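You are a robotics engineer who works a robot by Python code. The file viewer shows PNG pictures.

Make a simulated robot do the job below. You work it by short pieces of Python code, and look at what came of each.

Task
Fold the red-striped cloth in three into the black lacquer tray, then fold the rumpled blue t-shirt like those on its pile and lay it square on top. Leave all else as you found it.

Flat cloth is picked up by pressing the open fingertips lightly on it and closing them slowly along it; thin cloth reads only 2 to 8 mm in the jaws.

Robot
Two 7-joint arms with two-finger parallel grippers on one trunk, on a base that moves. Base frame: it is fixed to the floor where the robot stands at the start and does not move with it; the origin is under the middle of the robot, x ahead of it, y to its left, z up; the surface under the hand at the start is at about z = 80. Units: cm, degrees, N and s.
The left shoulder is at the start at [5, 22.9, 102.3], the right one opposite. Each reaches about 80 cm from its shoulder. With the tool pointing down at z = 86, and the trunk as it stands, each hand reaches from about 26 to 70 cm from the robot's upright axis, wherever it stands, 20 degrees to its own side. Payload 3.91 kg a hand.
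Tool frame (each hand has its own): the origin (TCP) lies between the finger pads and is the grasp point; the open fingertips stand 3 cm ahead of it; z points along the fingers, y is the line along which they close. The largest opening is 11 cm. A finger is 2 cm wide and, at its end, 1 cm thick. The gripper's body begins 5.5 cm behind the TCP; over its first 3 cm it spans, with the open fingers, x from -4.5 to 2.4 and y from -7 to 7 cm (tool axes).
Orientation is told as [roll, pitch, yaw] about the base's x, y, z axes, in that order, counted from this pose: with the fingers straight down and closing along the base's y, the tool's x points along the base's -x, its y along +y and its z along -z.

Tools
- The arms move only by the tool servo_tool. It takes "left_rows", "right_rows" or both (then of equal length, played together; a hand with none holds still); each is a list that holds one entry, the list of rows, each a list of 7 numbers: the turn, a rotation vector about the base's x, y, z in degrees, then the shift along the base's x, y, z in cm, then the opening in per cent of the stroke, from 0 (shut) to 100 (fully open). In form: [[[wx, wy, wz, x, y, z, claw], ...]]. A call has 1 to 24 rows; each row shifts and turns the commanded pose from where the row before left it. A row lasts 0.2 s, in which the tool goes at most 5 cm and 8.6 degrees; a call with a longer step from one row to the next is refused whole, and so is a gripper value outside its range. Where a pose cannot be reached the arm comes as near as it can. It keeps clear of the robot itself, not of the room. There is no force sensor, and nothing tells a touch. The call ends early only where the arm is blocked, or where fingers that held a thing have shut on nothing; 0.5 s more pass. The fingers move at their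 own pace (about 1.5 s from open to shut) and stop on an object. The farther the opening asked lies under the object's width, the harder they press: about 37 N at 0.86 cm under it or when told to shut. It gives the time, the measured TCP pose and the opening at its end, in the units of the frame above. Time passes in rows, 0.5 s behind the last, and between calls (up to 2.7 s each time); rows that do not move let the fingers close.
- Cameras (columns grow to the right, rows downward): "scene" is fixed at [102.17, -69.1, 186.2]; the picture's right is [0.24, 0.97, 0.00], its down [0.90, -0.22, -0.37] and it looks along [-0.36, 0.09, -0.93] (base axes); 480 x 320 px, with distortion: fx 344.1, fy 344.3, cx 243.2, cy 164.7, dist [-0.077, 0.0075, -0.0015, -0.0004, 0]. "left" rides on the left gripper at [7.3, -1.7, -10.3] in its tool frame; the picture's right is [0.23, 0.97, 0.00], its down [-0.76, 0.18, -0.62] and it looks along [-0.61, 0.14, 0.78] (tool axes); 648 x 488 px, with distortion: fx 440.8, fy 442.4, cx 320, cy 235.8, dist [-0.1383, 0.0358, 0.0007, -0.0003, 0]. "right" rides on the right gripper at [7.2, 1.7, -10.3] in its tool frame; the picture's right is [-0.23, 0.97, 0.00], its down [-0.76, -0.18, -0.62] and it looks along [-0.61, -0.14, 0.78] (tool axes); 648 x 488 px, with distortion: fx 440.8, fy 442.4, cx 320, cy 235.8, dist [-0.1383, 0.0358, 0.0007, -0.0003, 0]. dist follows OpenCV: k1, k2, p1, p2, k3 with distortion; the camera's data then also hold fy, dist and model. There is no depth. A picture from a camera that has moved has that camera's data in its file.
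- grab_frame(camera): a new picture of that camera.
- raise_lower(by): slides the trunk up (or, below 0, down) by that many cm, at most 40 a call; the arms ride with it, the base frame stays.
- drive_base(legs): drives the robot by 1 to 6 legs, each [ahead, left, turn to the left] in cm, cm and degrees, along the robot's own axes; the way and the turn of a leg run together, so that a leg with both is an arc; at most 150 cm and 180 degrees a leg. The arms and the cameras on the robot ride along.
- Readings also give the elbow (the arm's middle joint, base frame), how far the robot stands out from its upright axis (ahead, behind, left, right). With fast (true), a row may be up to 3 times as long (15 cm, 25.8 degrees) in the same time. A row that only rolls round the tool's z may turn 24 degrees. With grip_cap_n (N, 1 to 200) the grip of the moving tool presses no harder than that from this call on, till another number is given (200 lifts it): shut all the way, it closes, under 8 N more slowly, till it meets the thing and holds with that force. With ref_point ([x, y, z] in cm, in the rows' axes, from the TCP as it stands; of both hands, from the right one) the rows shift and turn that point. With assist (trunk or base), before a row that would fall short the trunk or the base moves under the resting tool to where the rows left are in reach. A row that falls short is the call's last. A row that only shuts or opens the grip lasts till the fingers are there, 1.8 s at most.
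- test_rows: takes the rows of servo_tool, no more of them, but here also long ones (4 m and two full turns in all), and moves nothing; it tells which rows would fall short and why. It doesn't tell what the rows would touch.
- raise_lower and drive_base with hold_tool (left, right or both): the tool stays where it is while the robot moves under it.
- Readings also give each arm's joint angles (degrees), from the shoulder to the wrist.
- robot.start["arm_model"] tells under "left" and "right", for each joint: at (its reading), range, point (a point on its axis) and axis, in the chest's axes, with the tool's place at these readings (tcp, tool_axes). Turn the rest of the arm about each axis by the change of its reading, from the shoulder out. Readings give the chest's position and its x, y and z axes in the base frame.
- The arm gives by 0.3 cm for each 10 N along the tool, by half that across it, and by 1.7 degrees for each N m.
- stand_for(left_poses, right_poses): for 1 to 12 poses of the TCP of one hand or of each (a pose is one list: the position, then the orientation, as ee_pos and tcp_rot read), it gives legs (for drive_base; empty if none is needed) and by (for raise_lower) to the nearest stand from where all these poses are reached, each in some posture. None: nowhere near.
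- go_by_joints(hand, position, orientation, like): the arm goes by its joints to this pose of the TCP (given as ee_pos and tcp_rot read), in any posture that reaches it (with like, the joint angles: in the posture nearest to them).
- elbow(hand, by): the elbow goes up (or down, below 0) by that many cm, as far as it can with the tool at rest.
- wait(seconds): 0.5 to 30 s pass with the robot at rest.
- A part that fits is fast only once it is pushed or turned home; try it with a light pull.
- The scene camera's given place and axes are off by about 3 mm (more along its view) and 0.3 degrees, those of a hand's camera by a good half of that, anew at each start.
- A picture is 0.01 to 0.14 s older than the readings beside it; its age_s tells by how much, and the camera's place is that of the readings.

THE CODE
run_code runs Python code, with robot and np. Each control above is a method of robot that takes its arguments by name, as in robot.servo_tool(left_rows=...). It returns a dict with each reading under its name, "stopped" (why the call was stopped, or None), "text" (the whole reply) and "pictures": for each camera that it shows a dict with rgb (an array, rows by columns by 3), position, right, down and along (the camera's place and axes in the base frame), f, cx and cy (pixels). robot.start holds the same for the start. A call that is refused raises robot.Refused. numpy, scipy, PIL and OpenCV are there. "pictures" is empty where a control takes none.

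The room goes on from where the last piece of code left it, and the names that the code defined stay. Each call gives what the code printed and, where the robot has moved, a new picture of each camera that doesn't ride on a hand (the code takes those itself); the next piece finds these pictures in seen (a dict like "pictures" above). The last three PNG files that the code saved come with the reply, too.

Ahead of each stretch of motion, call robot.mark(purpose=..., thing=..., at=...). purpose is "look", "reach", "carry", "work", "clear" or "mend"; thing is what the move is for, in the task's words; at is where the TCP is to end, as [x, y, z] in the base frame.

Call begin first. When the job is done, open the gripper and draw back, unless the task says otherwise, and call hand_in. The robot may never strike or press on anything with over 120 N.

Request:
begin()

```text
The code runs in /workdir/runs/start0.
time: 0.0
left_ee_pos: [47.44, -6.52, 104.3]
left_tcp_rot: [0.1, -0.4, 0.3]
left_opening: 10.99
left_joint angles: [121.9, -4.8, -100.0, 56.3, -57.1, 97.5, -119.2]
left_elbow: [31.3, 18.42, 118.2]
right_ee_pos: [36.62, -44.98, 103.34]
right_tcp_rot: [-0.2, -0.5, 0.1]
right_opening: 10.99
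right_joint angles: [-2.0, 116.8, 16.3, 97.3, 118.4, -98.6, 13.8]
right_elbow: [7.39, -50.29, 116.7]
trunk travel left (down, up): [-24.3, 26.0]
robot x, y, heading: [0.03, -0.07, -0.1]
stands out: [52.0, 30.0, 30.0, 57.0]
chest position: [-0.01, 0.0, 102.29]
chest axes: [[1.0, 0.0, 0.0], [0.0, 1.0, 0.0], [0.0, 0.0, 1.0]]
at 0 s; pictures: scene
```

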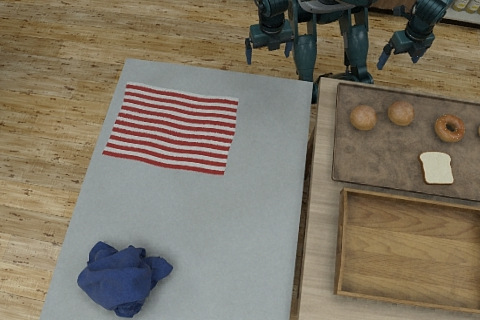

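```python
from PIL import Image
import json
print(robot.start.keys())
for k,v in robot.start.items():
    if k not in('pictures',): print(k, str(v)[:1500])
def save(p,name,s=1):
    im=Image.fromarray(p['rgb'])
    if s!=1: im=im.resize((int(im.width*s),int(im.height*s)),Image.LANCZOS)
    im.save(name)
P={}
for c in ['scene','left','right']:
    r=robot.grab_frame(camera=c)
    p=r['pictures'][c]; P[c]=p
    print(c,{k:v for k,v in p.items() if k!='rgb'})
    save(p,f'{c}0.png',3 if c=='scene' else 1.5)
```

```text
dict_keys(['stopped', 'text', 'time', 'left_ee_pos', 'left_tcp_rot', 'left_opening', 'left_joint angles', 'left_elbow', 'right_ee_pos', 'right_tcp_rot', 'right_opening', 'right_joint angles', 'right_elbow', 'trunk travel left (down, up)', 'robot x, y, heading', 'stands out', 'chest position', 'chest axes', 'pictures', 'arm_model'])
stopped None
text time: 0.0
left_ee_pos: [47.44, -6.52, 104.3]
left_tcp_rot: [0.1, -0.4, 0.3]
left_opening: 10.99
left_joint angles: [121.9, -4.8, -100.0, 56.3, -57.1, 97.5, -119.2]
left_elbow: [31.3, 18.42, 118.2]
right_ee_pos: [36.62, -44.98, 103.34]
right_tcp_rot: [-0.2, -0.5, 0.1]
right_opening: 10.99
right_joint angles: [-2.0, 116.8, 16.3, 97.3, 118.4, -98.6, 13.8]
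right_elbow: [7.39, -50.29, 116.7]
trunk travel left (down, up): [-24.3, 26.0]
robot x, y, heading: [0.03, -0.07, -0.1]
stands out: [52.0, 30.0, 30.0, 57.0]
chest position: [-0.01, 0.0, 102.29]
chest axes: [[1.0, 0.0, 0.0], [0.0, 1.0, 0.0], [0.0, 0.0, 1.0]]
time 0.0
left_ee_pos [47.44, -6.52, 104.3]
left_tcp_rot [0.1, -0.4, 0.3]
left_opening 10.99
left_joint angles [121.9, -4.8, -100.0, 56.3, -57.1, 97.5, -119.2]
left_elbow [31.3, 18.42, 118.2]
right_ee_pos [36.62, -44.98, 103.34]
right_tcp_rot [-0.2, -0.5, 0.1]
right_opening 10.99
right_joint angles [-2.0, 116.8, 16.3, 97.3, 118.4, -98.6, 13.8]
right_elbow [7.39, -50.29, 116.7]
trunk travel left (down, up) [-24.3, 26.0]
robot x, y, heading [0.03, -0.07, -0.1]
stands out [52.0, 30.0, 30.0, 57.0]
chest position [-0.01, 0.0, 102.29]
chest axes [[1.0, 0.0, 0.0], [0.0, 1.0, 0.0], [0.0, 0.0, 1.0]]
arm_model {'left': {'at': [121.89, -4.78, -100.04, 56.32, -57.1, 97.53, -119.24], 'range': [[-66.0, 170.0], [-23.0, 147.0], [-147.0, 147.0], [2.0, 144.0], [-164.0, 164.0], [-115.0, 115.0], [-172.0, 172.0]], 'point': [[5.0, 16.46, 0.0], [5.0, 22.9, 0.0], [12.87, 22.12, 4.9], [31.27, 18.35, 15.94], [37.34, 11.02, 18.3], [47.29, -6.58, 21.01], [47.33, -6.57, 15.51]], 'axis': [[0.0, -1.0, 0.0], [-0.5283, 0.0, 0.8491], [-0.8461, 0.0834, -0.5264], [0.5325, 0.1737, -0.8284], [-0.4879, 0.8628, -0.1327], [0.87, 0.493, 0.007], [-0.0069, -0.002, 1.0]], 'slides': [False, False, False, False, False, False, False], 'tcp': [47.42, -6.54, 2.01], 'tool_axes': [[-1.0, -0.0052, -0.0069], [-0.0052, 1.0, 0.0019], [0.0069, 0.002, -1.0]]}, 'right': {'at': [-2.03, 116.78, 16.26, 97.27, 118.38, -98.62, 13.8], 'range': [[-66.0, 170.0], [-23.0, 147.0], [-147.0, 147.0], [2.0, 144.0], [-164.0, 164.0], [-115.0, 115.0], [-172.0, 172.0]], 'point': [[5.0, -16.46, 0.0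], [5.0, -22.9, 0.0], [5.15, -31.2, 4.19], [7.43, -50.32, 14.39], [16.91, -49.78, 16.85], [36.46, -44.92, 20.05], [36.51, -44.94, 14.55]], 'axis': [[0.0, -1.0, 0.0], [-0.9994, 0.0, 0.0354], [0.016, -0.8928, 0.4503], [-0.2495, 0.4325, 0.8664], [0.9585, 0.2381, 0.1571], [0.2403, -0.9707, 0.0052], [0.0084, -0.0033, -1.0]], 'slides': [False, False, False, False, False, False, False], 'tcp': [36.62, -44.98, 1.05], 'tool_axes': [[-1.0, -0.0019, -0.0084], [-0.0019, 1.0, -0.0033], [0.0084, -0.0033, -1.0]]}}
scene {'position': array([102.17, -69.1 , 186.2 ]), 'right': array([0.2356, 0.9718, 0.    ]), 'down': array([ 0.9016, -0.2186, -0.3733]), 'along': array([-0.3628,  0.088 , -0.9277]), 'f': 344.1, 'cx': 243.2, 'cy': 164.7, 'fy': 344.3, 'dist': array([-0.077 ,  0.0075, -0.0015, -0.0004,  0.    ]), 'model': 'radial', 'age_s': 0.088}
left {'position': array([ 40.1 ,  -8.28, 114.61]), 'right': array([-0.2325,  0.9726,  0.001 ]), 'down': array([0.7574, 0.1804, 0.6274]), 'along': array([ 0.61  ,  0.1466, -0.7787]), 'f': 440.8, 'cx': 320.0, 'cy': 235.8, 'fy': 442.4, 'dist': array([-0.1383,  0.0358,  0.0007, -0.0003,  0.    ]), 'model': 'radial', 'age_s': 0.106}
right {'position': array([ 29.35, -43.11, 113.59]), 'right': array([ 0.2252,  0.9744, -0.0014]), 'down': array([ 0.7578, -0.1742,  0.6287]), 'along': array([ 0.6124, -0.1426, -0.7776]), 'f': 440.8, 'cx': 320.0, 'cy': 235.8, 'fy': 442.4, 'dist': array([-0.1383,  0.0358,  0.0007, -0.0003,  0.    ]), 'model': 'radial', 'age_s': 0.094}
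at 0 s; pictures: scene0.png, left0.png, right0.png
```

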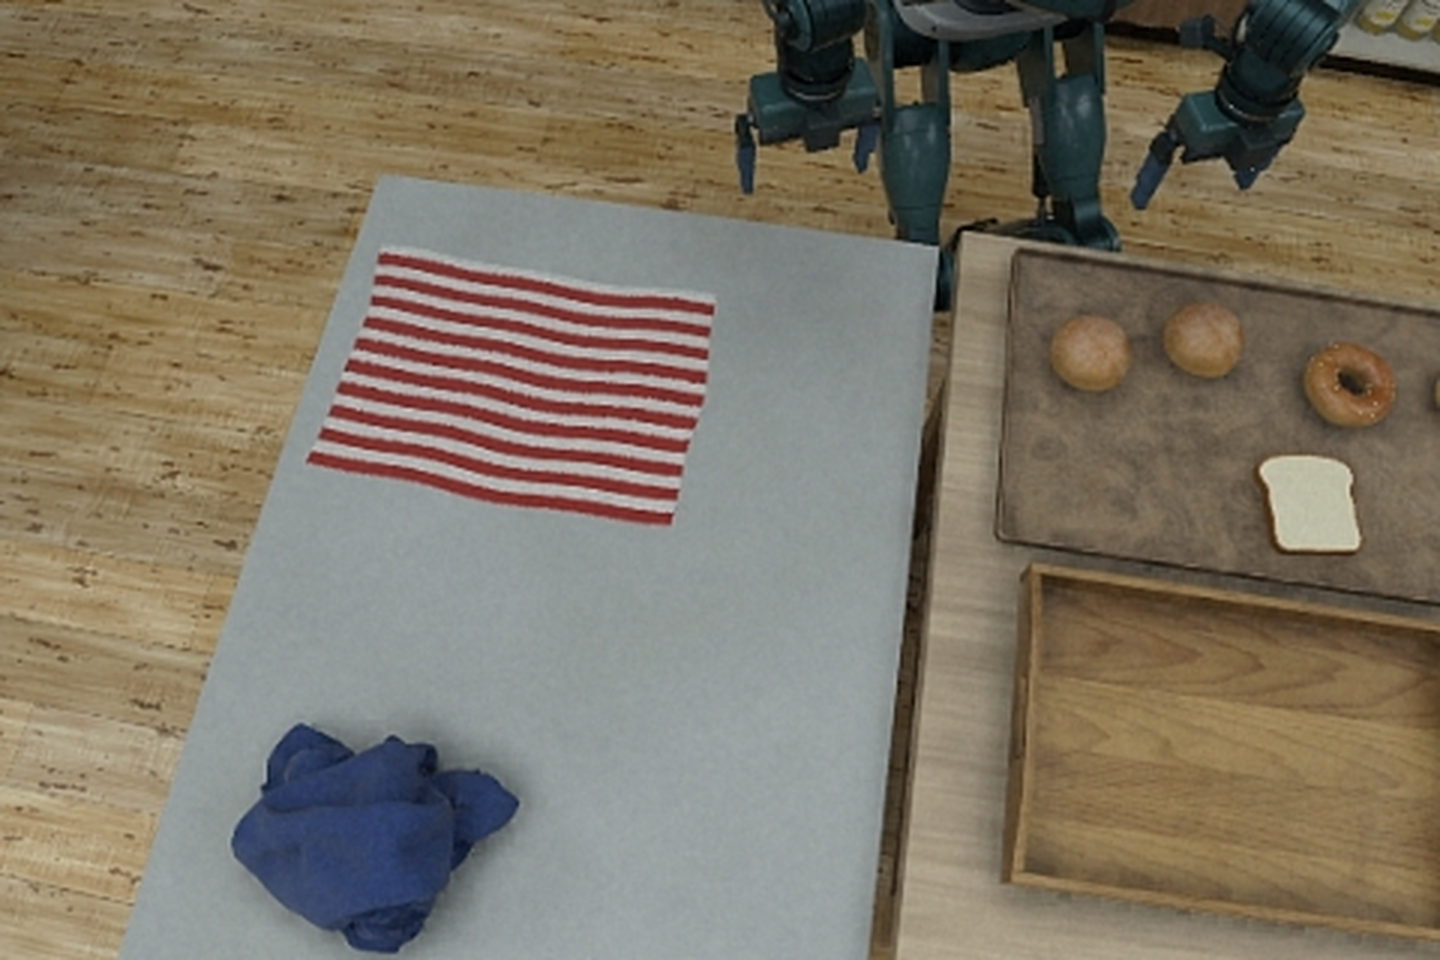

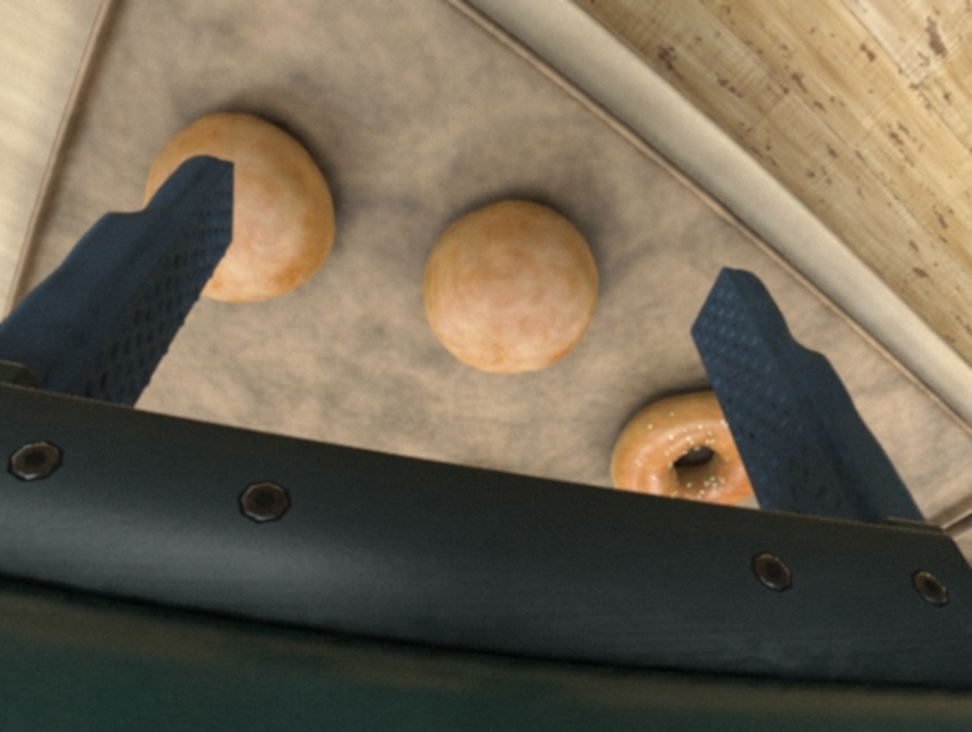

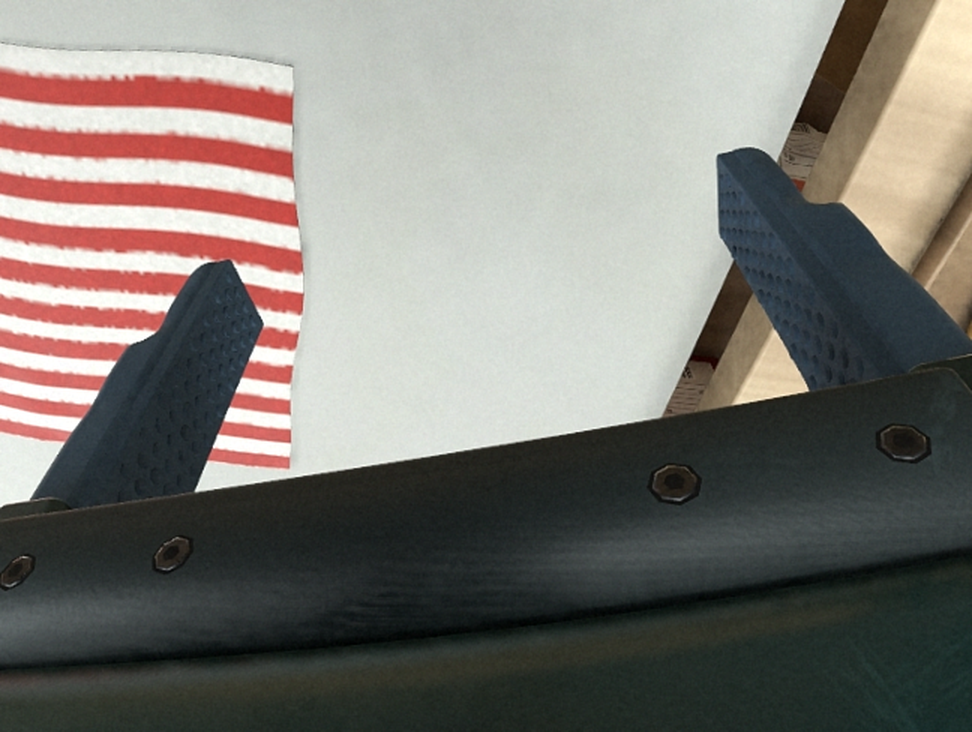

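```python
import cv2
from scipy.spatial.transform import Rotation as Rot
def Kd(p): return np.array([[p['f'],0,p['cx']],[0,p['fy'],p['cy']],[0,0,1]]),np.array(p['dist'],float)
def Rc(p):
    R=np.array([p['right'],p['down'],p['along']],float).T
    U,_,Vt=np.linalg.svd(R); return U@Vt
def ray(p,uv):
    K,d=Kd(p); uv=np.array(uv,float).reshape(-1,1,2)
    n=cv2.undistortPointsIter(uv,K,d,None,None,(3,50,1e-9)).reshape(-1,2)
    return (Rc(p)@np.c_[n,np.ones(len(n))].T).T
def onz(p,uv,z):
    r=ray(p,uv); o=np.array(p['position'],float)
    return o+r*((z-o[2])/r[:,2])[:,None]
def proj(p,X):
    K,d=Kd(p); X=np.array(X,float).reshape(-1,3)
    Xc=(X-np.array(p['position']))@Rc(p)
    return cv2.projectPoints(Xc,np.zeros(3),np.zeros(3),K,d)[0].reshape(-1,2)
def tri(ps,uvs):
    A=np.zeros((3,3));b=np.zeros(3);L=[]
    for p,uv in zip(ps,uvs):
        r=ray(p,uv)[0];r/=np.linalg.norm(r);M=np.eye(3)-np.outer(r,r);A+=M;b+=M@np.array(p['position']);L.append((M,np.array(p['position'])))
    X=np.linalg.solve(A,b)
    return X,[round(float(np.linalg.norm(M@(X-o))),2) for M,o in L]
np.set_printoptions(precision=2,suppress=True,linewidth=160)
S=P['scene']
def s3(*uv): return [((u+.5)/3-.5,(v+.5)/3-.5) for u,v in uv]
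def s15(*uv): return [((u+.5)/1.5-.5,(v+.5)/1.5-.5) for u,v in uv]
print('cloth corner',tri([S,P['right']],[s3((716,297)),s15((293,66))]))
print('cloth corner',tri([S,P['right']],[s3((672,526)),s15((289,468))]))
for z in(80,):
    print('table',onz(S,s3((380,175),(938,248),(868,958),(120,958)),z))
    print('cloth',onz(S,s3((381,246),(716,297),(672,526),(306,463)),z))
    print('shirt',onz(S,s3((300,725),(520,803),(380,952),(233,845)),z+2))
    print('table2',onz(S,s3((962,232),(897,958)),z))
```

```text
cloth corner (array([ 35.62, -54.44,  80.26]), [0.34, 0.34])
cloth corner (array([ 62.93, -66.02,  80.5 ]), [0.15, 0.15])
table [[   6.84  -92.48   80.  ]
 [  34.71  -26.35   80.  ]
 [ 110.02  -57.5    80.  ]
 [  94.   -128.42   80.  ]]
cloth [[  17.95  -93.46   80.  ]
 [  35.25  -54.68   80.  ]
 [  62.67  -66.13   80.  ]
 [  45.47 -105.04   80.  ]]
shirt [[  75.59 -107.62   82.  ]
 [  88.2   -86.96   82.  ]
 [  98.83 -102.33   82.  ]
 [  85.93 -115.4    82.  ]]
table2 [[ 33.11 -22.66  80.  ]
 [110.7  -54.81  80.  ]]
at 0 s; pictures: none, as the robot has not moved
```

```python
from scipy.spatial.transform import Slerp
R0=np.diag([-1.,1,-1])
def RPY(r,p,y): return Rot.from_euler('xyz',[r,p,y],degrees=True).as_matrix()@R0
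def toRPY(R): return Rot.from_matrix(R@R0).as_euler('xyz',degrees=True)
ST={}
def upd(r):
    for k,v in r.items():
        if k not in('pictures','text'): ST[k]=v
    return r
upd(robot.start)
def pose(h): return np.array(ST[h+'_ee_pos'],float),RPY(*ST[h+'_tcp_rot'])
GR={'left':100.,'right':100.}
def show(r=None):
    for k in ['stopped','time','left_ee_pos','left_tcp_rot','left_opening','left_joint angles','left_elbow','right_ee_pos','right_tcp_rot','right_opening','right_joint angles','right_elbow','robot x, y, heading','trunk travel left (down, up)','stands out']:
        print(k,ST.get(k),end=' | ')
    print()
def seg_n(a,b,vs=4.0,ws=7.5):
    d=np.linalg.norm(b[0]-a[0]); w=np.degrees(Rot.from_matrix(b[1]@a[1].T).magnitude())
    return max(1,int(np.ceil(max(d/vs,w/ws)-1e-6)))
def interp(a,b,n):
    rv=Rot.from_matrix(b[1]@a[1].T).as_rotvec()
    return [(a[0]+(b[0]-a[0])*t,Rot.from_rotvec(rv*t).as_matrix()@a[1],a[2]+(b[2]-a[2])*t) for t in np.arange(1,n+1)/n]
def torows(start,ps):
    rows=[];a=start
    for b in ps:
        rows.append([float(x) for x in list(np.degrees(Rot.from_matrix(b[1]@a[1].T).as_rotvec()))+list(b[0]-a[0])+[np.clip(b[2],0,100)]]);a=b
    return rows
def plan(left=None,right=None,vs=4.0,ws=7.5,ns=None):
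    W={h:w for h,w in(('left',left),('right',right)) if w is not None}
    cur={h:(*pose(h),GR[h]) for h in W}; st=dict(cur); out={h:[] for h in W}
    for i in range(len(next(iter(W.values())))):
        tg={}
        for h in W:
            w=W[h][i]; tg[h]=(np.array(w[0],float) if w[0] is not None else cur[h][0], w[1] if w[1] is not None else cur[h][1], w[2] if len(w)>2 and w[2] is not None else cur[h][2])
        v=vs[i] if hasattr(vs,'__len__') else vs
        n=max(seg_n(cur[h],tg[h],v,ws) for h in W)
        if ns and ns[i]: n=max(n,ns[i])
        for h in W: out[h]+=interp(cur[h],tg[h],n); cur[h]=tg[h]
    return {h:torows(st[h],out[h]) for h in W}
def test(rows):
    n=len(next(iter(rows.values())))
    if n>24:
        k=int(np.ceil(n/24)); rr={}
        for h,R_ in rows.items():
            o=[]
            for i in range(0,n,k):
                c=np.array(R_[i:i+k]); q=Rot.identity()
                for x in c: q=Rot.from_rotvec(np.radians(x[:3]))*q
                o.append([float(x) for x in list(np.degrees(q.as_rotvec()))+list(c[:,3:6].sum(0))+[c[-1,6]]])
            rr[h]=o
        rows=rr
    r=robot.test_rows(**{h+'_rows':[v] for h,v in rows.items()}); print(n,'rows:',r['text']); return r
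def run(rows,**kw):
    n=len(next(iter(rows.values())))
    nc=int(np.ceil(n/24)); k=int(np.ceil(n/nc))
    for i in range(0,n,k):
        r=robot.servo_tool(**{h+'_rows':[v[i:i+k]] for h,v in rows.items()},**kw); upd(r)
        for h,v in rows.items(): GR[h]=v[min(i+k,n)-1][6]
        if r['stopped']: print('STOPPED',r['text']); break
    return r
def grab(c,name=None,s=1.5,rot=False):
    p=robot.grab_frame(camera=c)['pictures'][c]
    if name:
        im=Image.fromarray(p['rgb'])
        if rot: im=im.rotate(180)
        im.resize((int(im.width*s),int(im.height*s)),Image.LANCZOS).save(name)
    return p
rows=plan(left=[([42,2,125],RPY(0,-42,5),100)],right=[([36,-47,125],RPY(0,-42,-25),100)])
test(rows)
```

```text
7 rows: every row is in reach
at 0 s; pictures: scene
```

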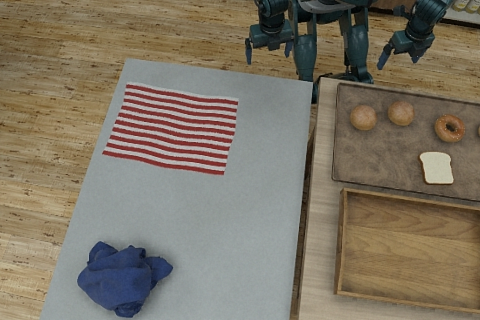

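```python
rows=plan(left=[([44,4,130],RPY(0,-40,0),100)],right=[([38,-47,130],RPY(0,-38,-20),100)])
t=test(rows)
if 'every row' in t['text']:
    robot.mark(purpose='look',thing='black lacquer tray and t-shirt pile',at=[38,-47,130])
    run(rows); show()
    L1=grab('left','l.png',2,True); R1=grab('right','r.png',2,True)
```

```text
7 rows: every row is in reach
stopped None | time 2.0 | left_ee_pos [44.03, 3.93, 130.04] | left_tcp_rot [-0.1, -40.0, 0.1] | left_opening 10.99 | left_joint angles [150.6, 11.2, -95.2, 65.2, -71.1, 97.4, -125.6] | left_elbow [20.3, 27.01, 129.0] | right_ee_pos [38.04, -47.07, 130.03] | right_tcp_rot [-0.1, -37.7, -20.0] | right_opening 10.99 | right_joint angles [5.1, 135.2, 29.2, 70.2, 116.6, -94.5, 20.1] | right_elbow [4.69, -44.09, 125.0] | robot x, y, heading [0.03, -0.07, -0.1] | trunk travel left (down, up) [-24.3, 26.0] | stands out [47.0, 30.0, 34.0, 54.0] |
at 2 s; pictures: scene, l.png, r.png
```

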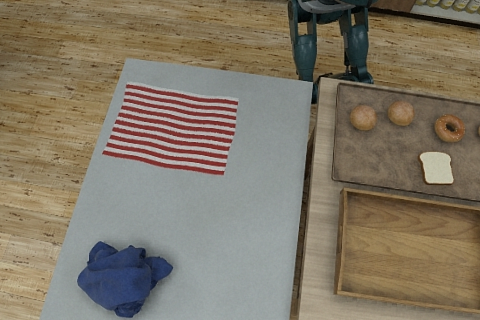

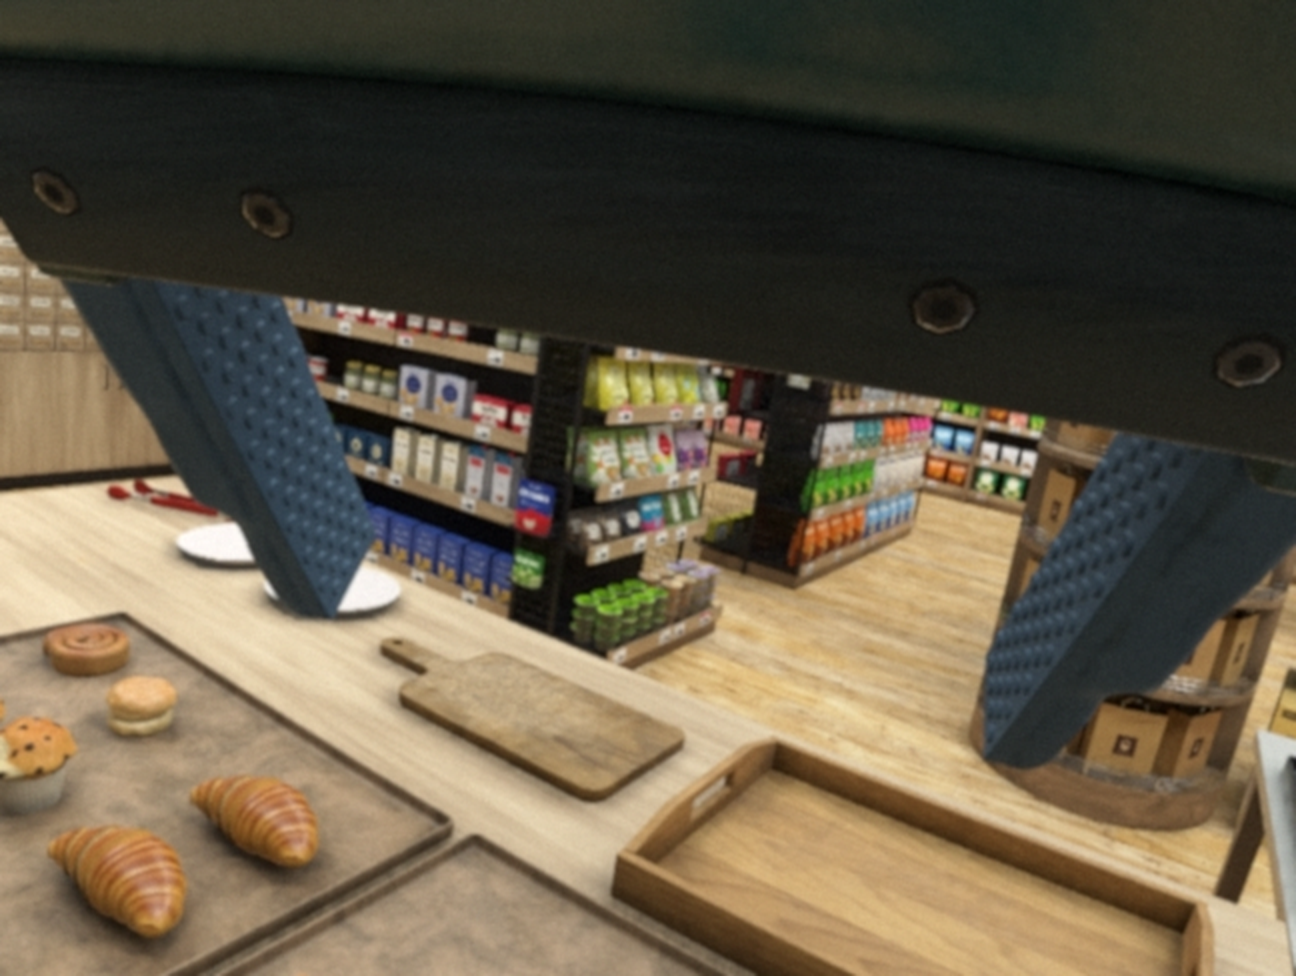

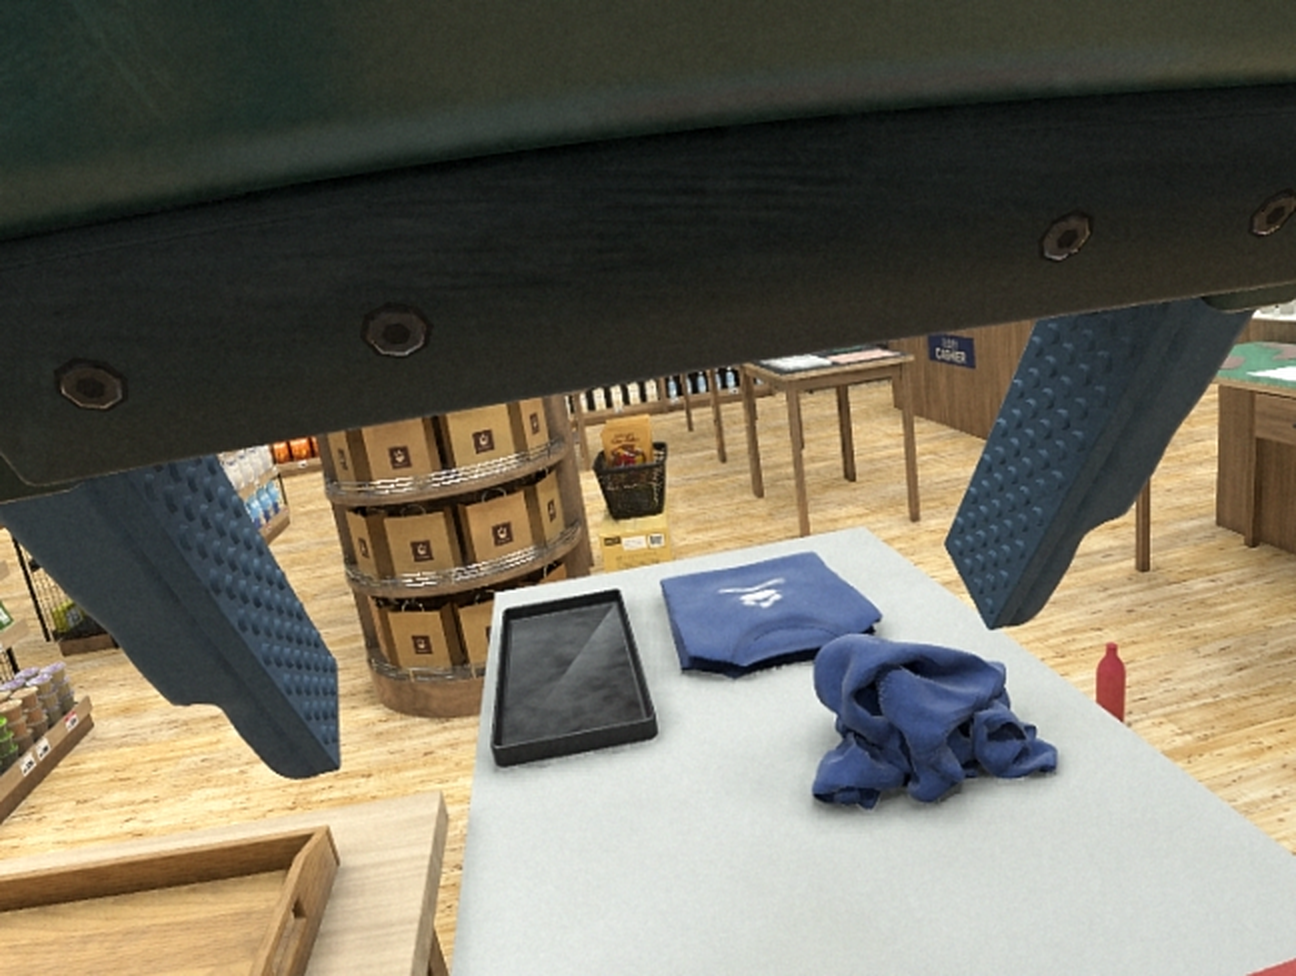

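```python
def r2(*uv,s=2): return [(647-((u+.5)/s-.5),487-((v+.5)/s-.5)) for u,v in uv]
TA=np.radians(-22.6); TO=np.array([6.84,-92.48,0]); TU=np.array([np.cos(TA),np.sin(TA),0]); TV=np.array([-np.sin(TA),np.cos(TA),0])
TM=np.array([TU,TV,[0,0,1]])
def toT(X): return (np.array(X,float)-TO)@TM.T
def frT(X): return np.array(X,float)@TM+TO
print('table',toT(onz(S,s3((380,175),(938,248),(868,958),(120,958)),80)))
print('cloth',toT(onz(S,s3((381,246),(716,297),(672,526),(306,463)),80.2)))
print('far corners',toT(onz(R1,r2((494,592),(864,527),(455,970),(1290,852)),80)))
print('tray rim',toT(onz(R1,r2((493,750),(657,718),(620,590),(501,608)),83)))
print('tray bot',toT(onz(R1,r2((496,768),(657,738)),80)))
print('pile',toT(onz(R1,r2((660,578),(815,551),(882,615),(679,654)),83)))
print('shirt',toT(onz(R1,r2((815,795),(1057,765)),80)))
print('table2',toT(onz(R1,r2((441,790),(0,846)),80)))
print('bottle ray', [toT(onz(R1,r2((1112,644)),z)) for z in (0,20,25,30)])
print('floor',toT(onz(R1,r2((1143,570),(804,535),(915,520),(1220,545),(1290,555),(430,715),(640,570)),0)))
def ortho(p,u0,u1,v0,v1,z=80.2,s=8,grid=10):
    # image: columns = u increasing to right, rows = v increasing upward
    us=np.arange(u0,u1,1/s); vs=np.arange(v1,v0,-1/s)
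    U,V=np.meshgrid(us,vs); X=frT(np.c_[U.ravel(),V.ravel(),np.full(U.size,z)])
    Xc=(X-np.array(p['position']))@Rc(p); zc=Xc[:,2]
    x=Xc[:,0]/zc;y=Xc[:,1]/zc;r2_=x*x+y*y;k1,k2,p1,p2,k3=p['dist']
    f=1+k1*r2_+k2*r2_**2
    xd=x*f+2*p1*x*y+p2*(r2_+2*x*x); yd=y*f+p1*(r2_+2*y*y)+2*p2*x*y
    mx=(xd*p['f']+p['cx']); my=(yd*p['fy']+p['cy']); bad=(zc<=0)|(r2_>2); mx[bad]=-10
    im=cv2.remap(p['rgb'],mx.reshape(U.shape).astype('f4'),my.reshape(U.shape).astype('f4'),cv2.INTER_CUBIC)
    if grid:
        ov=im.copy()
        for u in np.arange(np.ceil(u0/grid)*grid,u1,grid):
            c=int(round((u-u0)*s)); cv2.line(ov,(c,0),(c,im.shape[0]),(255,255,0),1)
        for v in np.arange(np.ceil(v0/grid)*grid,v1,grid):
            c=int(round((v1-v)*s)); cv2.line(ov,(0,c),(im.shape[1],c),(255,255,0),1)
        im=cv2.addWeighted(im,.65,ov,.35,0)
        for u in np.arange(np.ceil(u0/grid)*grid,u1,grid): cv2.putText(im,str(int(u)),(int((u-u0)*s)+2,12),0,.45,(255,255,0),1)
        for v in np.arange(np.ceil(v0/grid)*grid,v1,grid): cv2.putText(im,str(int(v)),(2,int((v1-v)*s)-2),0,.45,(255,255,0),1)
    return im
Image.fromarray(ortho(S,-10,110,-15,90,s=9)).save('a.png')
Image.fromarray(ortho(R1,40,180,-15,90,z=82,s=9)).save('b.png')
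im=Image.fromarray(R1['rgb']).rotate(180).crop((230,250,560,420)).resize((1320,680),Image.LANCZOS); im.save('c.png')
```

```text
table [[-0.    0.   80.  ]
 [ 0.32 71.76 80.  ]
 [81.82 71.95 80.  ]
 [94.28  0.31 80.  ]]
cloth [[10.76  3.47 80.2 ]
 [11.83 45.84 80.2 ]
 [41.49 45.81 80.2 ]
 [40.56  3.35 80.2 ]]
far corners [[160.79  71.64  80.  ]
 [160.49  -2.15  80.  ]
 [ 61.64  71.5   80.  ]
 [ 51.77  -0.55  80.  ]]
tray rim [[ 93.76  68.66  83.  ]
 [ 94.18  48.87  83.  ]
 [141.21  48.66  83.  ]
 [142.64  69.16  83.  ]]
tray bot [[94.78 68.93 80.  ]
 [94.8  49.2  80.  ]]
pile [[143.68  41.35  83.  ]
 [143.17  13.41  83.  ]
 [111.05  13.73  83.  ]
 [111.13  43.37  83.  ]]
shirt [[76.63 35.   80.  ]
 [72.06  9.97 80.  ]]
table2 [[ 91.94  75.36  80.  ]
 [ 95.07 131.43  80.  ]]
bottle ray [array([[ 235.22, -111.45,    0.  ]]), array([[199.93, -86.52,  20.  ]]), array([[191.1 , -80.29,  25.  ]]), array([[182.28, -74.06,  30.  ]])]
floor [[ 285.75 -160.76    0.  ]
 [ 404.95  -57.78    0.  ]
 [ 397.05 -113.16    0.  ]
 [ 293.4  -203.79    0.  ]
 [ 270.18 -217.3     0.  ]
 [ 280.97  113.9     0.  ]
 [ 396.23   25.99    0.  ]]
at 2 s; pictures: a.png, b.png, c.png
```

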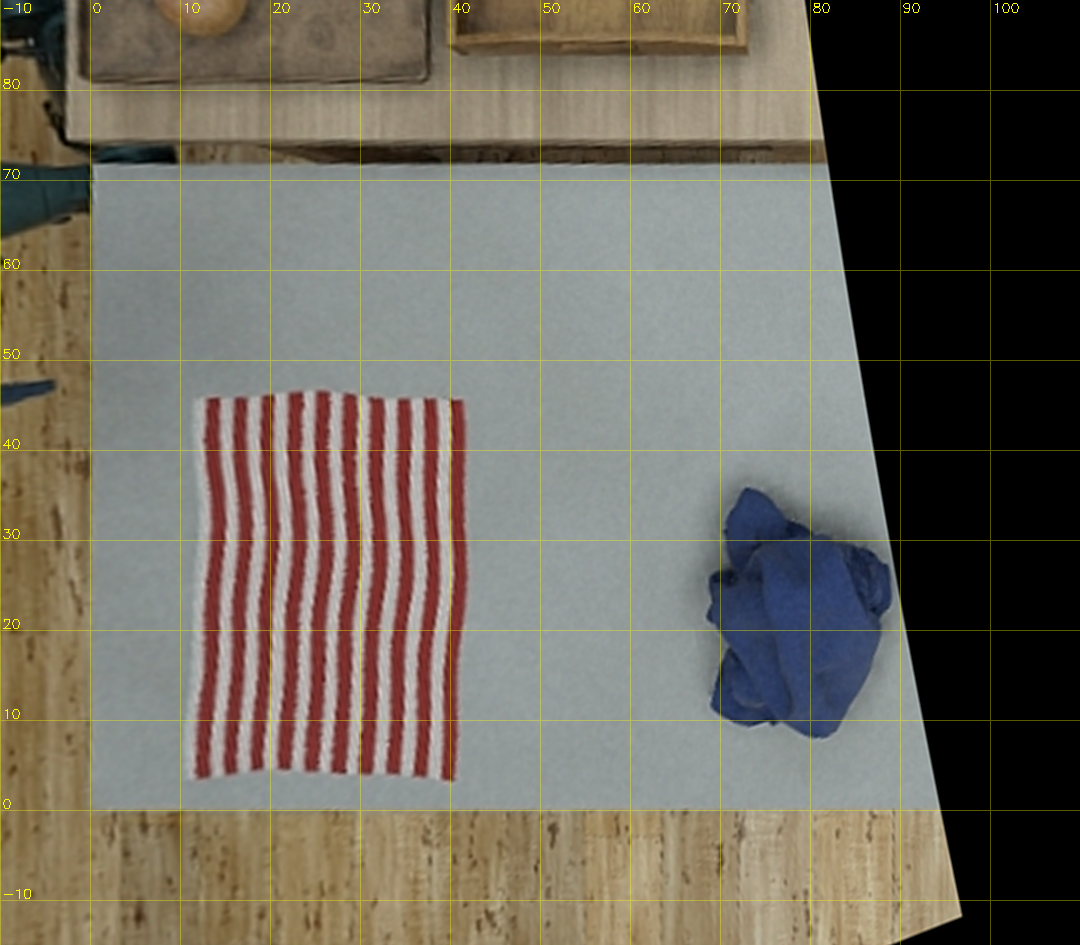

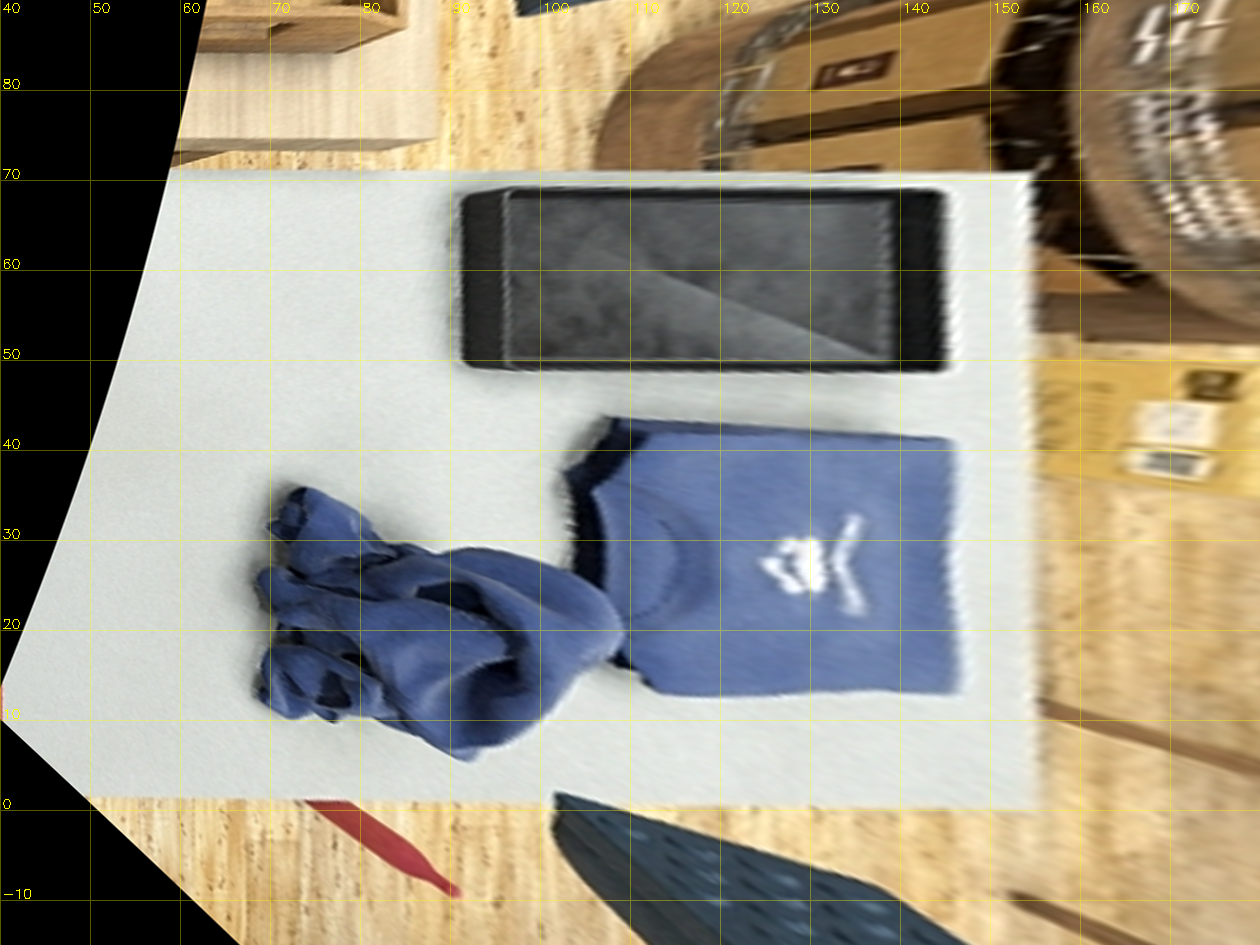

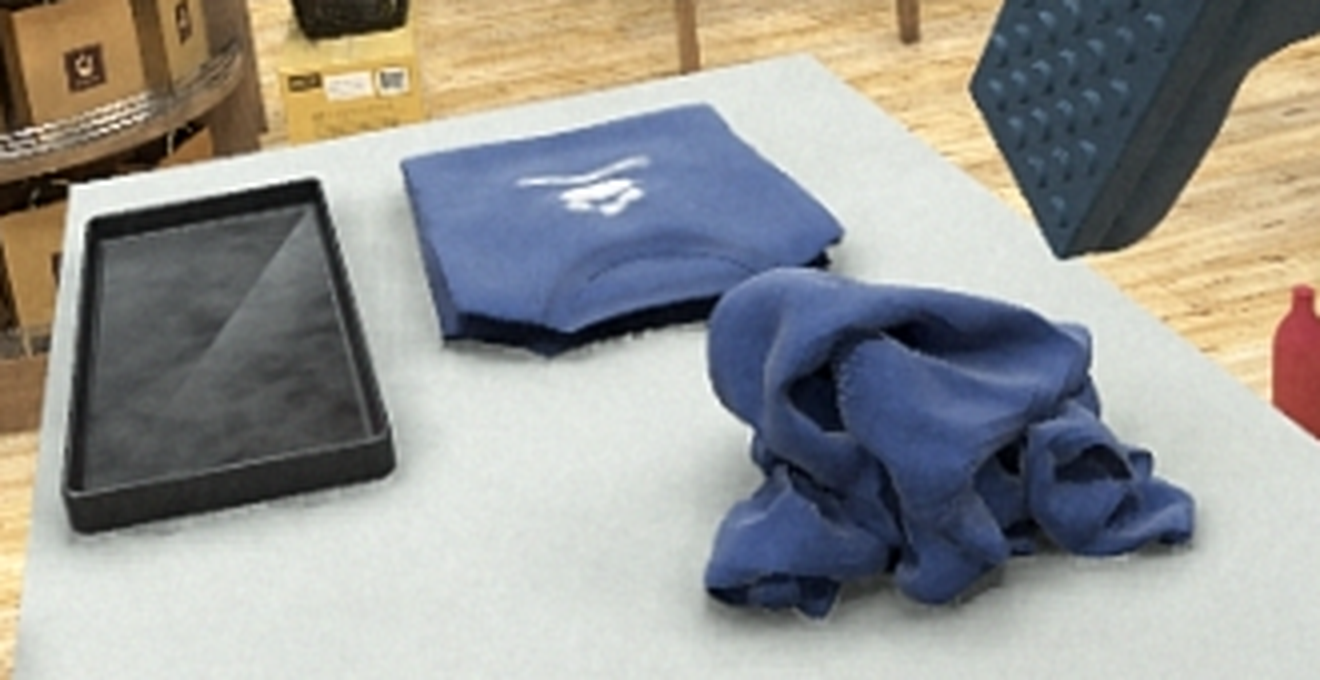

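```python
S1=grab('scene')
im=S1['rgb'][0:130,240:440].copy(); s=7
im=cv2.resize(im,None,fx=s,fy=s,interpolation=cv2.INTER_CUBIC)
im=(255*(im/255.)**0.6).astype('u1')
Image.fromarray(im).save('a.png')
im=im.copy()
for z,r,c in((10,30,(255,0,0)),(80,15,(255,255,0)),(50,15,(0,255,0))):
    a=np.linspace(0,2*np.pi,60); uv=proj(S1,np.c_[r*np.cos(a),r*np.sin(a),np.full(60,z)])
    cv2.polylines(im,[((uv-[240,0]+.5)*s).astype('i4')],True,c,1)
uv=proj(S1,[[0,0,z] for z in range(0,110,10)])
for q in uv: cv2.circle(im,tuple(((q-[240,0]+.5)*s).astype(int)),3,(255,0,255),-1)
Image.fromarray(im).save('b.png')
AM=robot.start['arm_model']
def fk(h,q):
    m=AM[h]; R=np.eye(3); t=np.zeros(3); pts=[]
    for i in range(7):
        p=np.array(m['point'][i]); a=np.array(m['axis'][i]); a=a/np.linalg.norm(a)
        pts.append(R@p+t)
        Ri=Rot.from_rotvec(a*np.radians(q[i]-m['at'][i])).as_matrix()
        t=R@(p-Ri@p)+t; R=R@Ri
    return R@np.array(m['tcp'])+t,R@np.array(m['tool_axes']).T,pts
for h in('left','right'):
    p,R,pts=fk(h,ST[h+'_joint angles']); print(p+np.array(ST['chest position']),toRPY(R),np.array(pts))
print(toT([0,0,0]))
```

```text
[ 44.01   3.93 130.03] [ -0.13 -39.98   0.1 ] [[ 5.   16.46  0.  ]
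 [ 5.   22.9   0.  ]
 [ 9.48 24.7   7.95]
 [20.27 26.96 26.74]
 [24.46 20.41 32.71]
 [31.8   3.98 42.32]
 [35.33  3.97 38.11]]
[ 38.01 -47.03 130.08] [ -0.16 -37.76 -19.86] [[  5.   -16.46   0.  ]
 [  5.   -22.9    0.  ]
 [  4.41 -29.45   6.57]
 [  4.72 -44.05  22.75]
 [ 11.41 -44.78  29.89]
 [ 27.07 -43.    42.83]
 [ 30.24 -44.17  38.48]]
[-41.85  82.75   0.  ]
at 2 s; pictures: a.png, b.png
```

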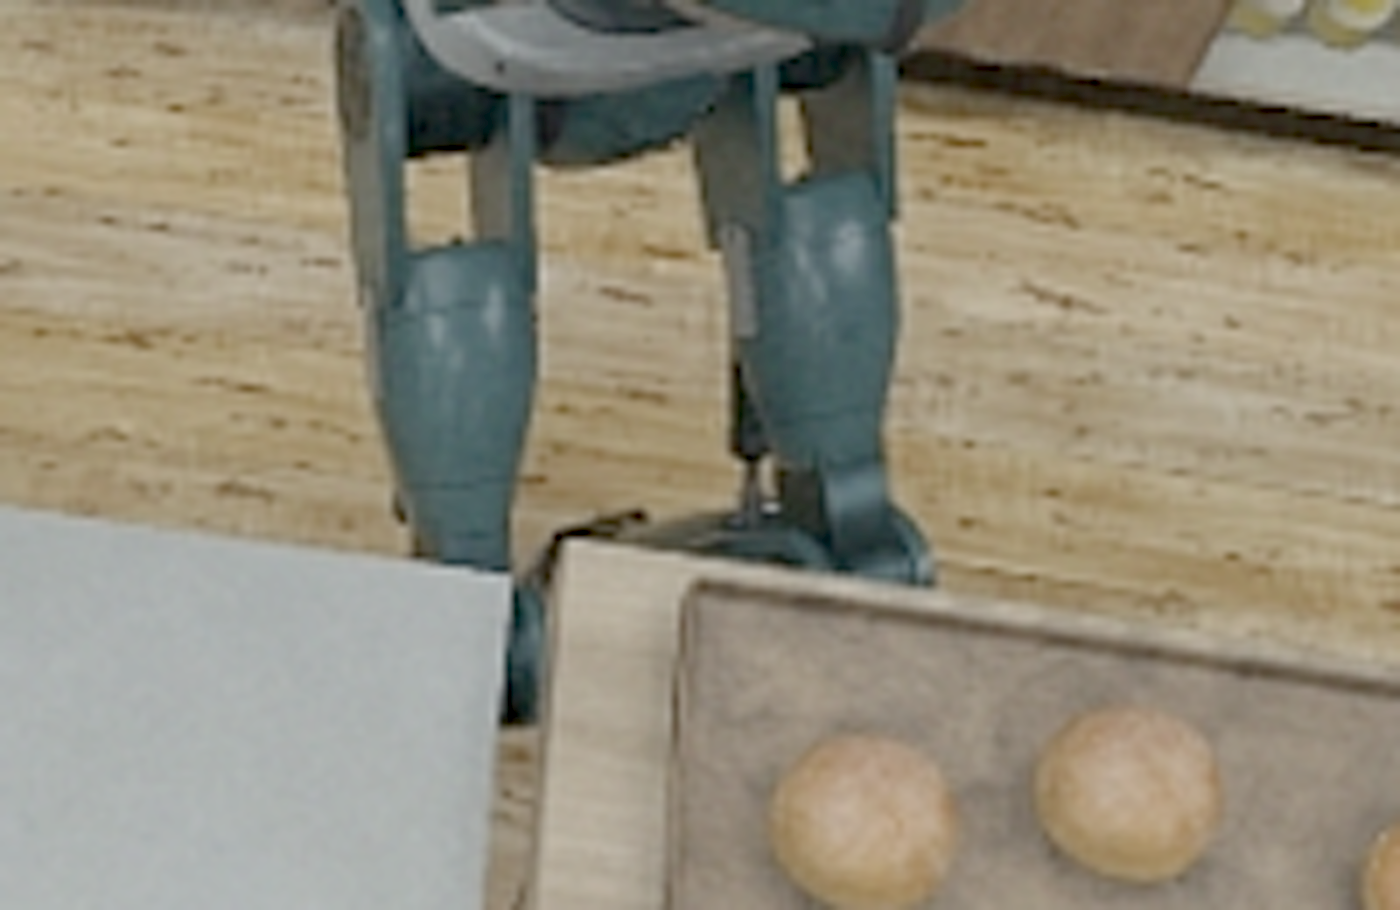

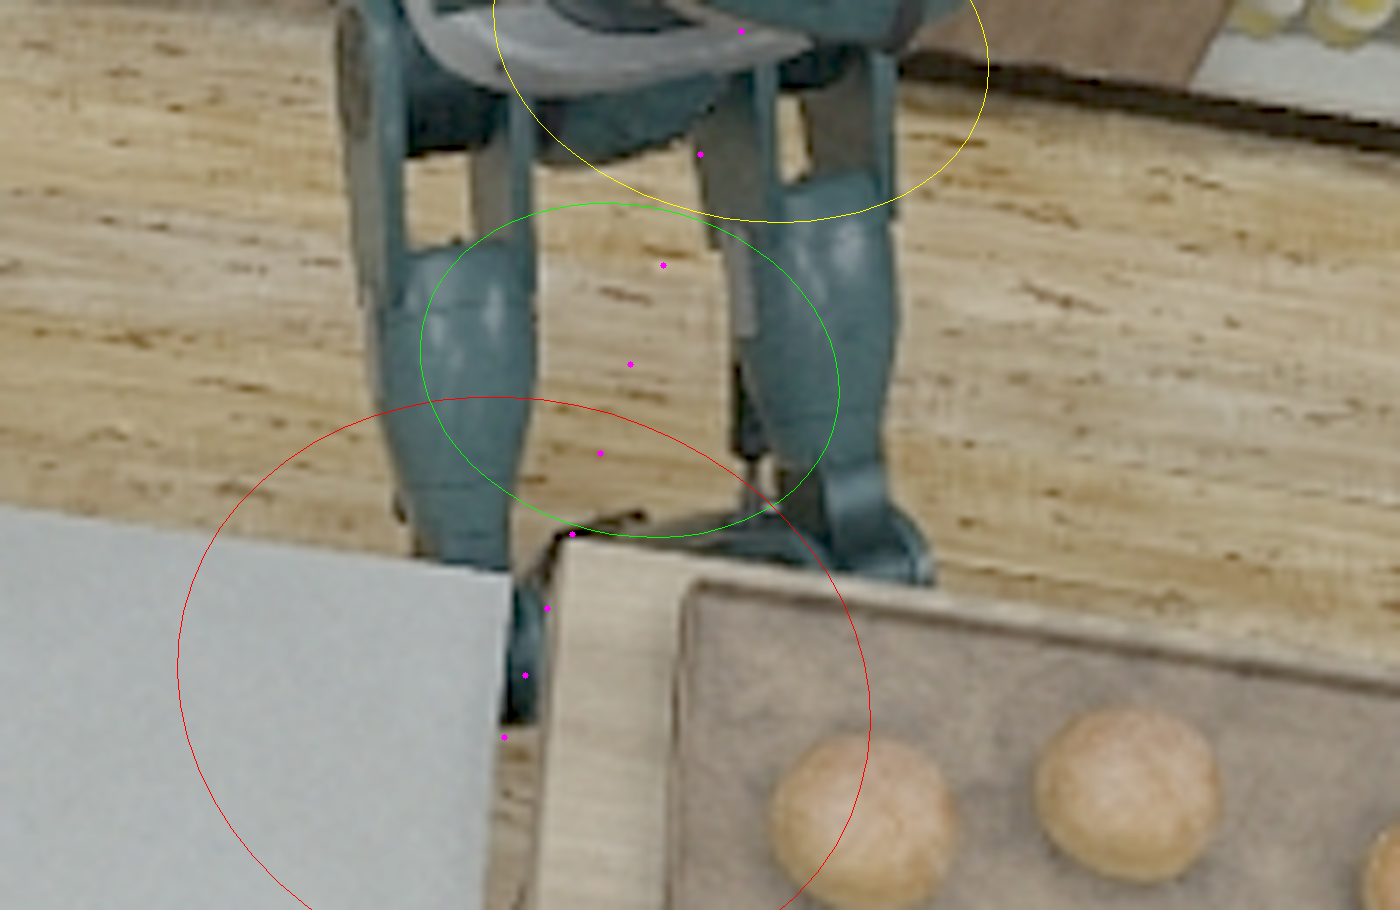

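```python
from scipy.optimize import least_squares
def rotm(a,t):
    c,s=np.cos(t),np.sin(t);x,y,z=a;C=1-c
    return np.array([[c+x*x*C,x*y*C-z*s,x*z*C+y*s],[y*x*C+z*s,c+y*y*C,y*z*C-x*s],[z*x*C-y*s,z*y*C+x*s,c+z*z*C]])
AMn={h:dict(p=np.array(AM[h]['point']),a=np.array([np.array(a)/np.linalg.norm(a) for a in AM[h]['axis']]),at=np.array(AM[h]['at']),tcp=np.array(AM[h]['tcp']),T=np.array(AM[h]['tool_axes']).T,rg=np.array(AM[h]['range'])) for h in AM}
def fk(h,q):
    m=AMn[h]; R=np.eye(3); t=np.zeros(3); pts=[]
    d=np.radians(np.array(q)-m['at'])
    for i in range(7):
        p=m['p'][i]; pts.append(R@p+t); Ri=rotm(m['a'][i],d[i]); t=R@(p-Ri@p)+t; R=R@Ri
    return R@m['tcp']+t,R@m['T'],pts
def ik(h,p,R,q0,w=0.01):
    m=AMn[h]; lo,hi=m['rg'][:,0]+2,m['rg'][:,1]-2; q0=np.clip(q0,lo+.1,hi-.1)
    def f(q):
        a,B,_=fk(h,q); return np.r_[a-p,30*Rot.from_matrix(B@R.T).as_rotvec(),w*(q-q0)]
    s=least_squares(f,q0,bounds=(lo,hi)); return s.x,np.linalg.norm(s.fun[:6])
qn=np.array([-2.0,116.8,16.3,97.3,118.4,-98.6,13.8])
print(fk('left',qn)[0],toRPY(fk('left',qn)[1]))
for cz in(102,110,118):
  for x in(31,45,60,64):
    q,e=ik('right',np.array([x,-18,83-cz]),RPY(0,0,90),qn,0.003); print(cz,x,q.round(),round(e,2),fk('right',q)[2][3].round())
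```

```text
[36.62 44.96  1.08] [ 0.19 -0.55 -0.15]
102 31 [-45. 139.  40. 136. 104. -56. -13.] 0.0 [ 23. -42.  16.]
102 45 [-59. 145.  49. 105. 111. -64. -34.] 0.0 [ 28. -39.  13.]
102 60 [-64. 145.  52.  84. 114. -64. -51.] 7.63 [ 29. -39.  10.]
102 64 [-64. 145.  52.  81. 115. -63. -55.] 10.41 [ 29. -39.  10.]
110 31 [-59. 143.  36. 134.  86. -49.  -3.] 0.0 [ 28. -40.  12.]
110 45 [-64. 145.  42. 107. 104. -53. -32.] 2.02 [ 29. -40.  10.]
110 60 [-64. 145.  42.  90. 114. -52. -51.] 10.31 [ 29. -40.  10.]
110 64 [-64. 145.  42.  86. 115. -51. -54.] 12.96 [ 29. -40.  10.]
118 31 [-64. 145.  26. 131.  73. -38.   1.] 3.55 [ 29. -40.  10.]
118 45 [-64. 145.  31. 110.  99. -39. -30.] 6.72 [ 29. -40.  10.]
118 60 [-64. 145.  34.  94. 113. -40. -50.] 14.24 [ 29. -40.  10.]
118 64 [-64. 145.  34.  91. 115. -40. -53.] 16.7 [ 29. -40.  10.]
at 2 s; pictures: none, as the robot has not moved
```

```python
def ikall(h,p,R,n=36):
    # enumerate solutions by multistart
    rs=np.random.RandomState(0); m=AMn[h]; out=[]
    for i in range(n):
        q0=m['rg'][:,0]+rs.rand(7)*(m['rg'][:,1]-m['rg'][:,0])
        q,e=ik(h,p,R,q0,0.001)
        if e<.1: out.append(q)
    return out
def marg(h,q): m=AMn[h]; return np.minimum(q-m['rg'][:,0],m['rg'][:,1]-q)
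for q0 in ([70,40,-60,80,110,-80,0],[70,40,-60,80,-70,80,-120]):
 for cz in(102,112):
  for x in(31,45,60,64):
   for yaw in(0,90):
    q,e=ik('right',np.array([x,-18,83-cz]),RPY(0,0,yaw),np.array(q0,float),0.003); print(cz,x,yaw,q.round(),round(e,2),fk('right',q)[2][3].round())
```

```text
102 31 0 [  72.   54.  -70.  136.   86. -101.   80.] 0.0 [ 24. -47.  -6.]
102 31 90 [  73.   54.  -72.  136.   86. -100.  -10.] 0.0 [ 24. -47.  -5.]
102 45 0 [  77.   43.  -74.  105.   83. -100.   60.] 0.0 [ 28. -43.  -5.]
102 45 90 [ 79.  43. -76. 105.  84. -98. -30.] 0.0 [ 29. -43.  -4.]
102 60 0 [ 85.  23. -81.  58.  82. -94.  34.] 0.0 [ 34. -33.  -2.]
102 60 90 [ 86.  23. -83.  58.  84. -93. -55.] 0.0 [ 34. -33.  -2.]
102 64 0 [ 88.  13. -83.  36.  84. -92.  23.] 0.0 [ 36. -28.  -1.]
102 64 90 [ 88.  13. -84.  36.  85. -92. -67.] 0.01 [ 36. -28.  -1.]
112 31 0 [ 54.  53. -73. 132.  66. -94.  75.] 0.0 [ 22. -47. -11.]
112 31 90 [ 62.  54. -83. 132.  68. -89. -13.] 0.0 [ 23. -47.  -9.]
112 45 0 [ 65.  42. -76. 102.  72. -91.  57.] 0.0 [ 27. -42. -10.]
112 45 90 [ 71.  43. -83. 102.  75. -87. -31.] 0.0 [ 28. -43.  -8.]
112 60 0 [ 77.  21. -83.  54.  79. -84.  33.] 0.0 [ 34. -32.  -7.]
112 60 90 [ 78.  22. -86.  54.  81. -83. -57.] 0.0 [ 34. -32.  -6.]
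112 64 0 [ 79.  10. -85.  29.  82. -82.  20.] 0.01 [ 35. -26.  -6.]
112 64 90 [ 79.  10. -86.  29.  83. -82. -70.] 0.01 [ 35. -26.  -6.]
102 31 0 [  73.   54.  -71.  136.  -94.  100. -100.] 0.0 [ 24. -47.  -5.]
102 31 90 [ 129.   35. -135.  142.  -90.   56. -170.] 5.13 [ 26. -39.  16.]
102 45 0 [  79.   43.  -76.  105.  -96.   98. -120.] 0.0 [ 28. -43.  -4.]
102 45 90 [ 130.   24. -145.  125.  -95.   44. -170.] 11.19 [ 28. -34.  17.]
102 60 0 [  86.   23.  -82.   58.  -96.   94. -145.] 0.0 [ 34. -33.  -2.]
102 60 90 [ 121.   19. -145.  105. -101.   39. -170.] 17.78 [ 31. -32.  14.]
102 64 0 [  88.   13.  -84.   36.  -96.   92. -157.] 0.01 [ 36. -28.  -1.]
102 64 90 [ 119.   18. -145.   99. -103.   38. -170.] 19.57 [ 32. -31.  13.]
112 31 0 [  60.   54.  -80.  132. -113.   91. -103.] 0.0 [ 22. -47. -10.]
112 31 90 [ 117.   32. -145.  135. -105.   47. -170.] 2.0 [ 30. -38.  11.]
112 45 0 [  69.   43.  -81.  102. -106.   88. -122.] 0.0 [ 28. -42.  -8.]
112 45 90 [ 114.   24. -145.  117. -105.   43. -170.] 8.55 [ 32. -34.  10.]
112 60 0 [  77.   22.  -85.   54. -100.   83. -147.] 0.0 [ 34. -32.  -6.]
112 60 90 [ 108.   19. -145.   97. -108.   37. -170.] 15.6 [ 34. -32.   8.]
112 64 0 [  79.   10.  -86.   29.  -97.   82. -160.] 0.01 [ 35. -26.  -6.]
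112 64 90 [ 107.   18. -145.   92. -109.   35. -170.] 17.51 [ 34. -31.   7.]
at 2 s; pictures: none, as the robot has not moved
```

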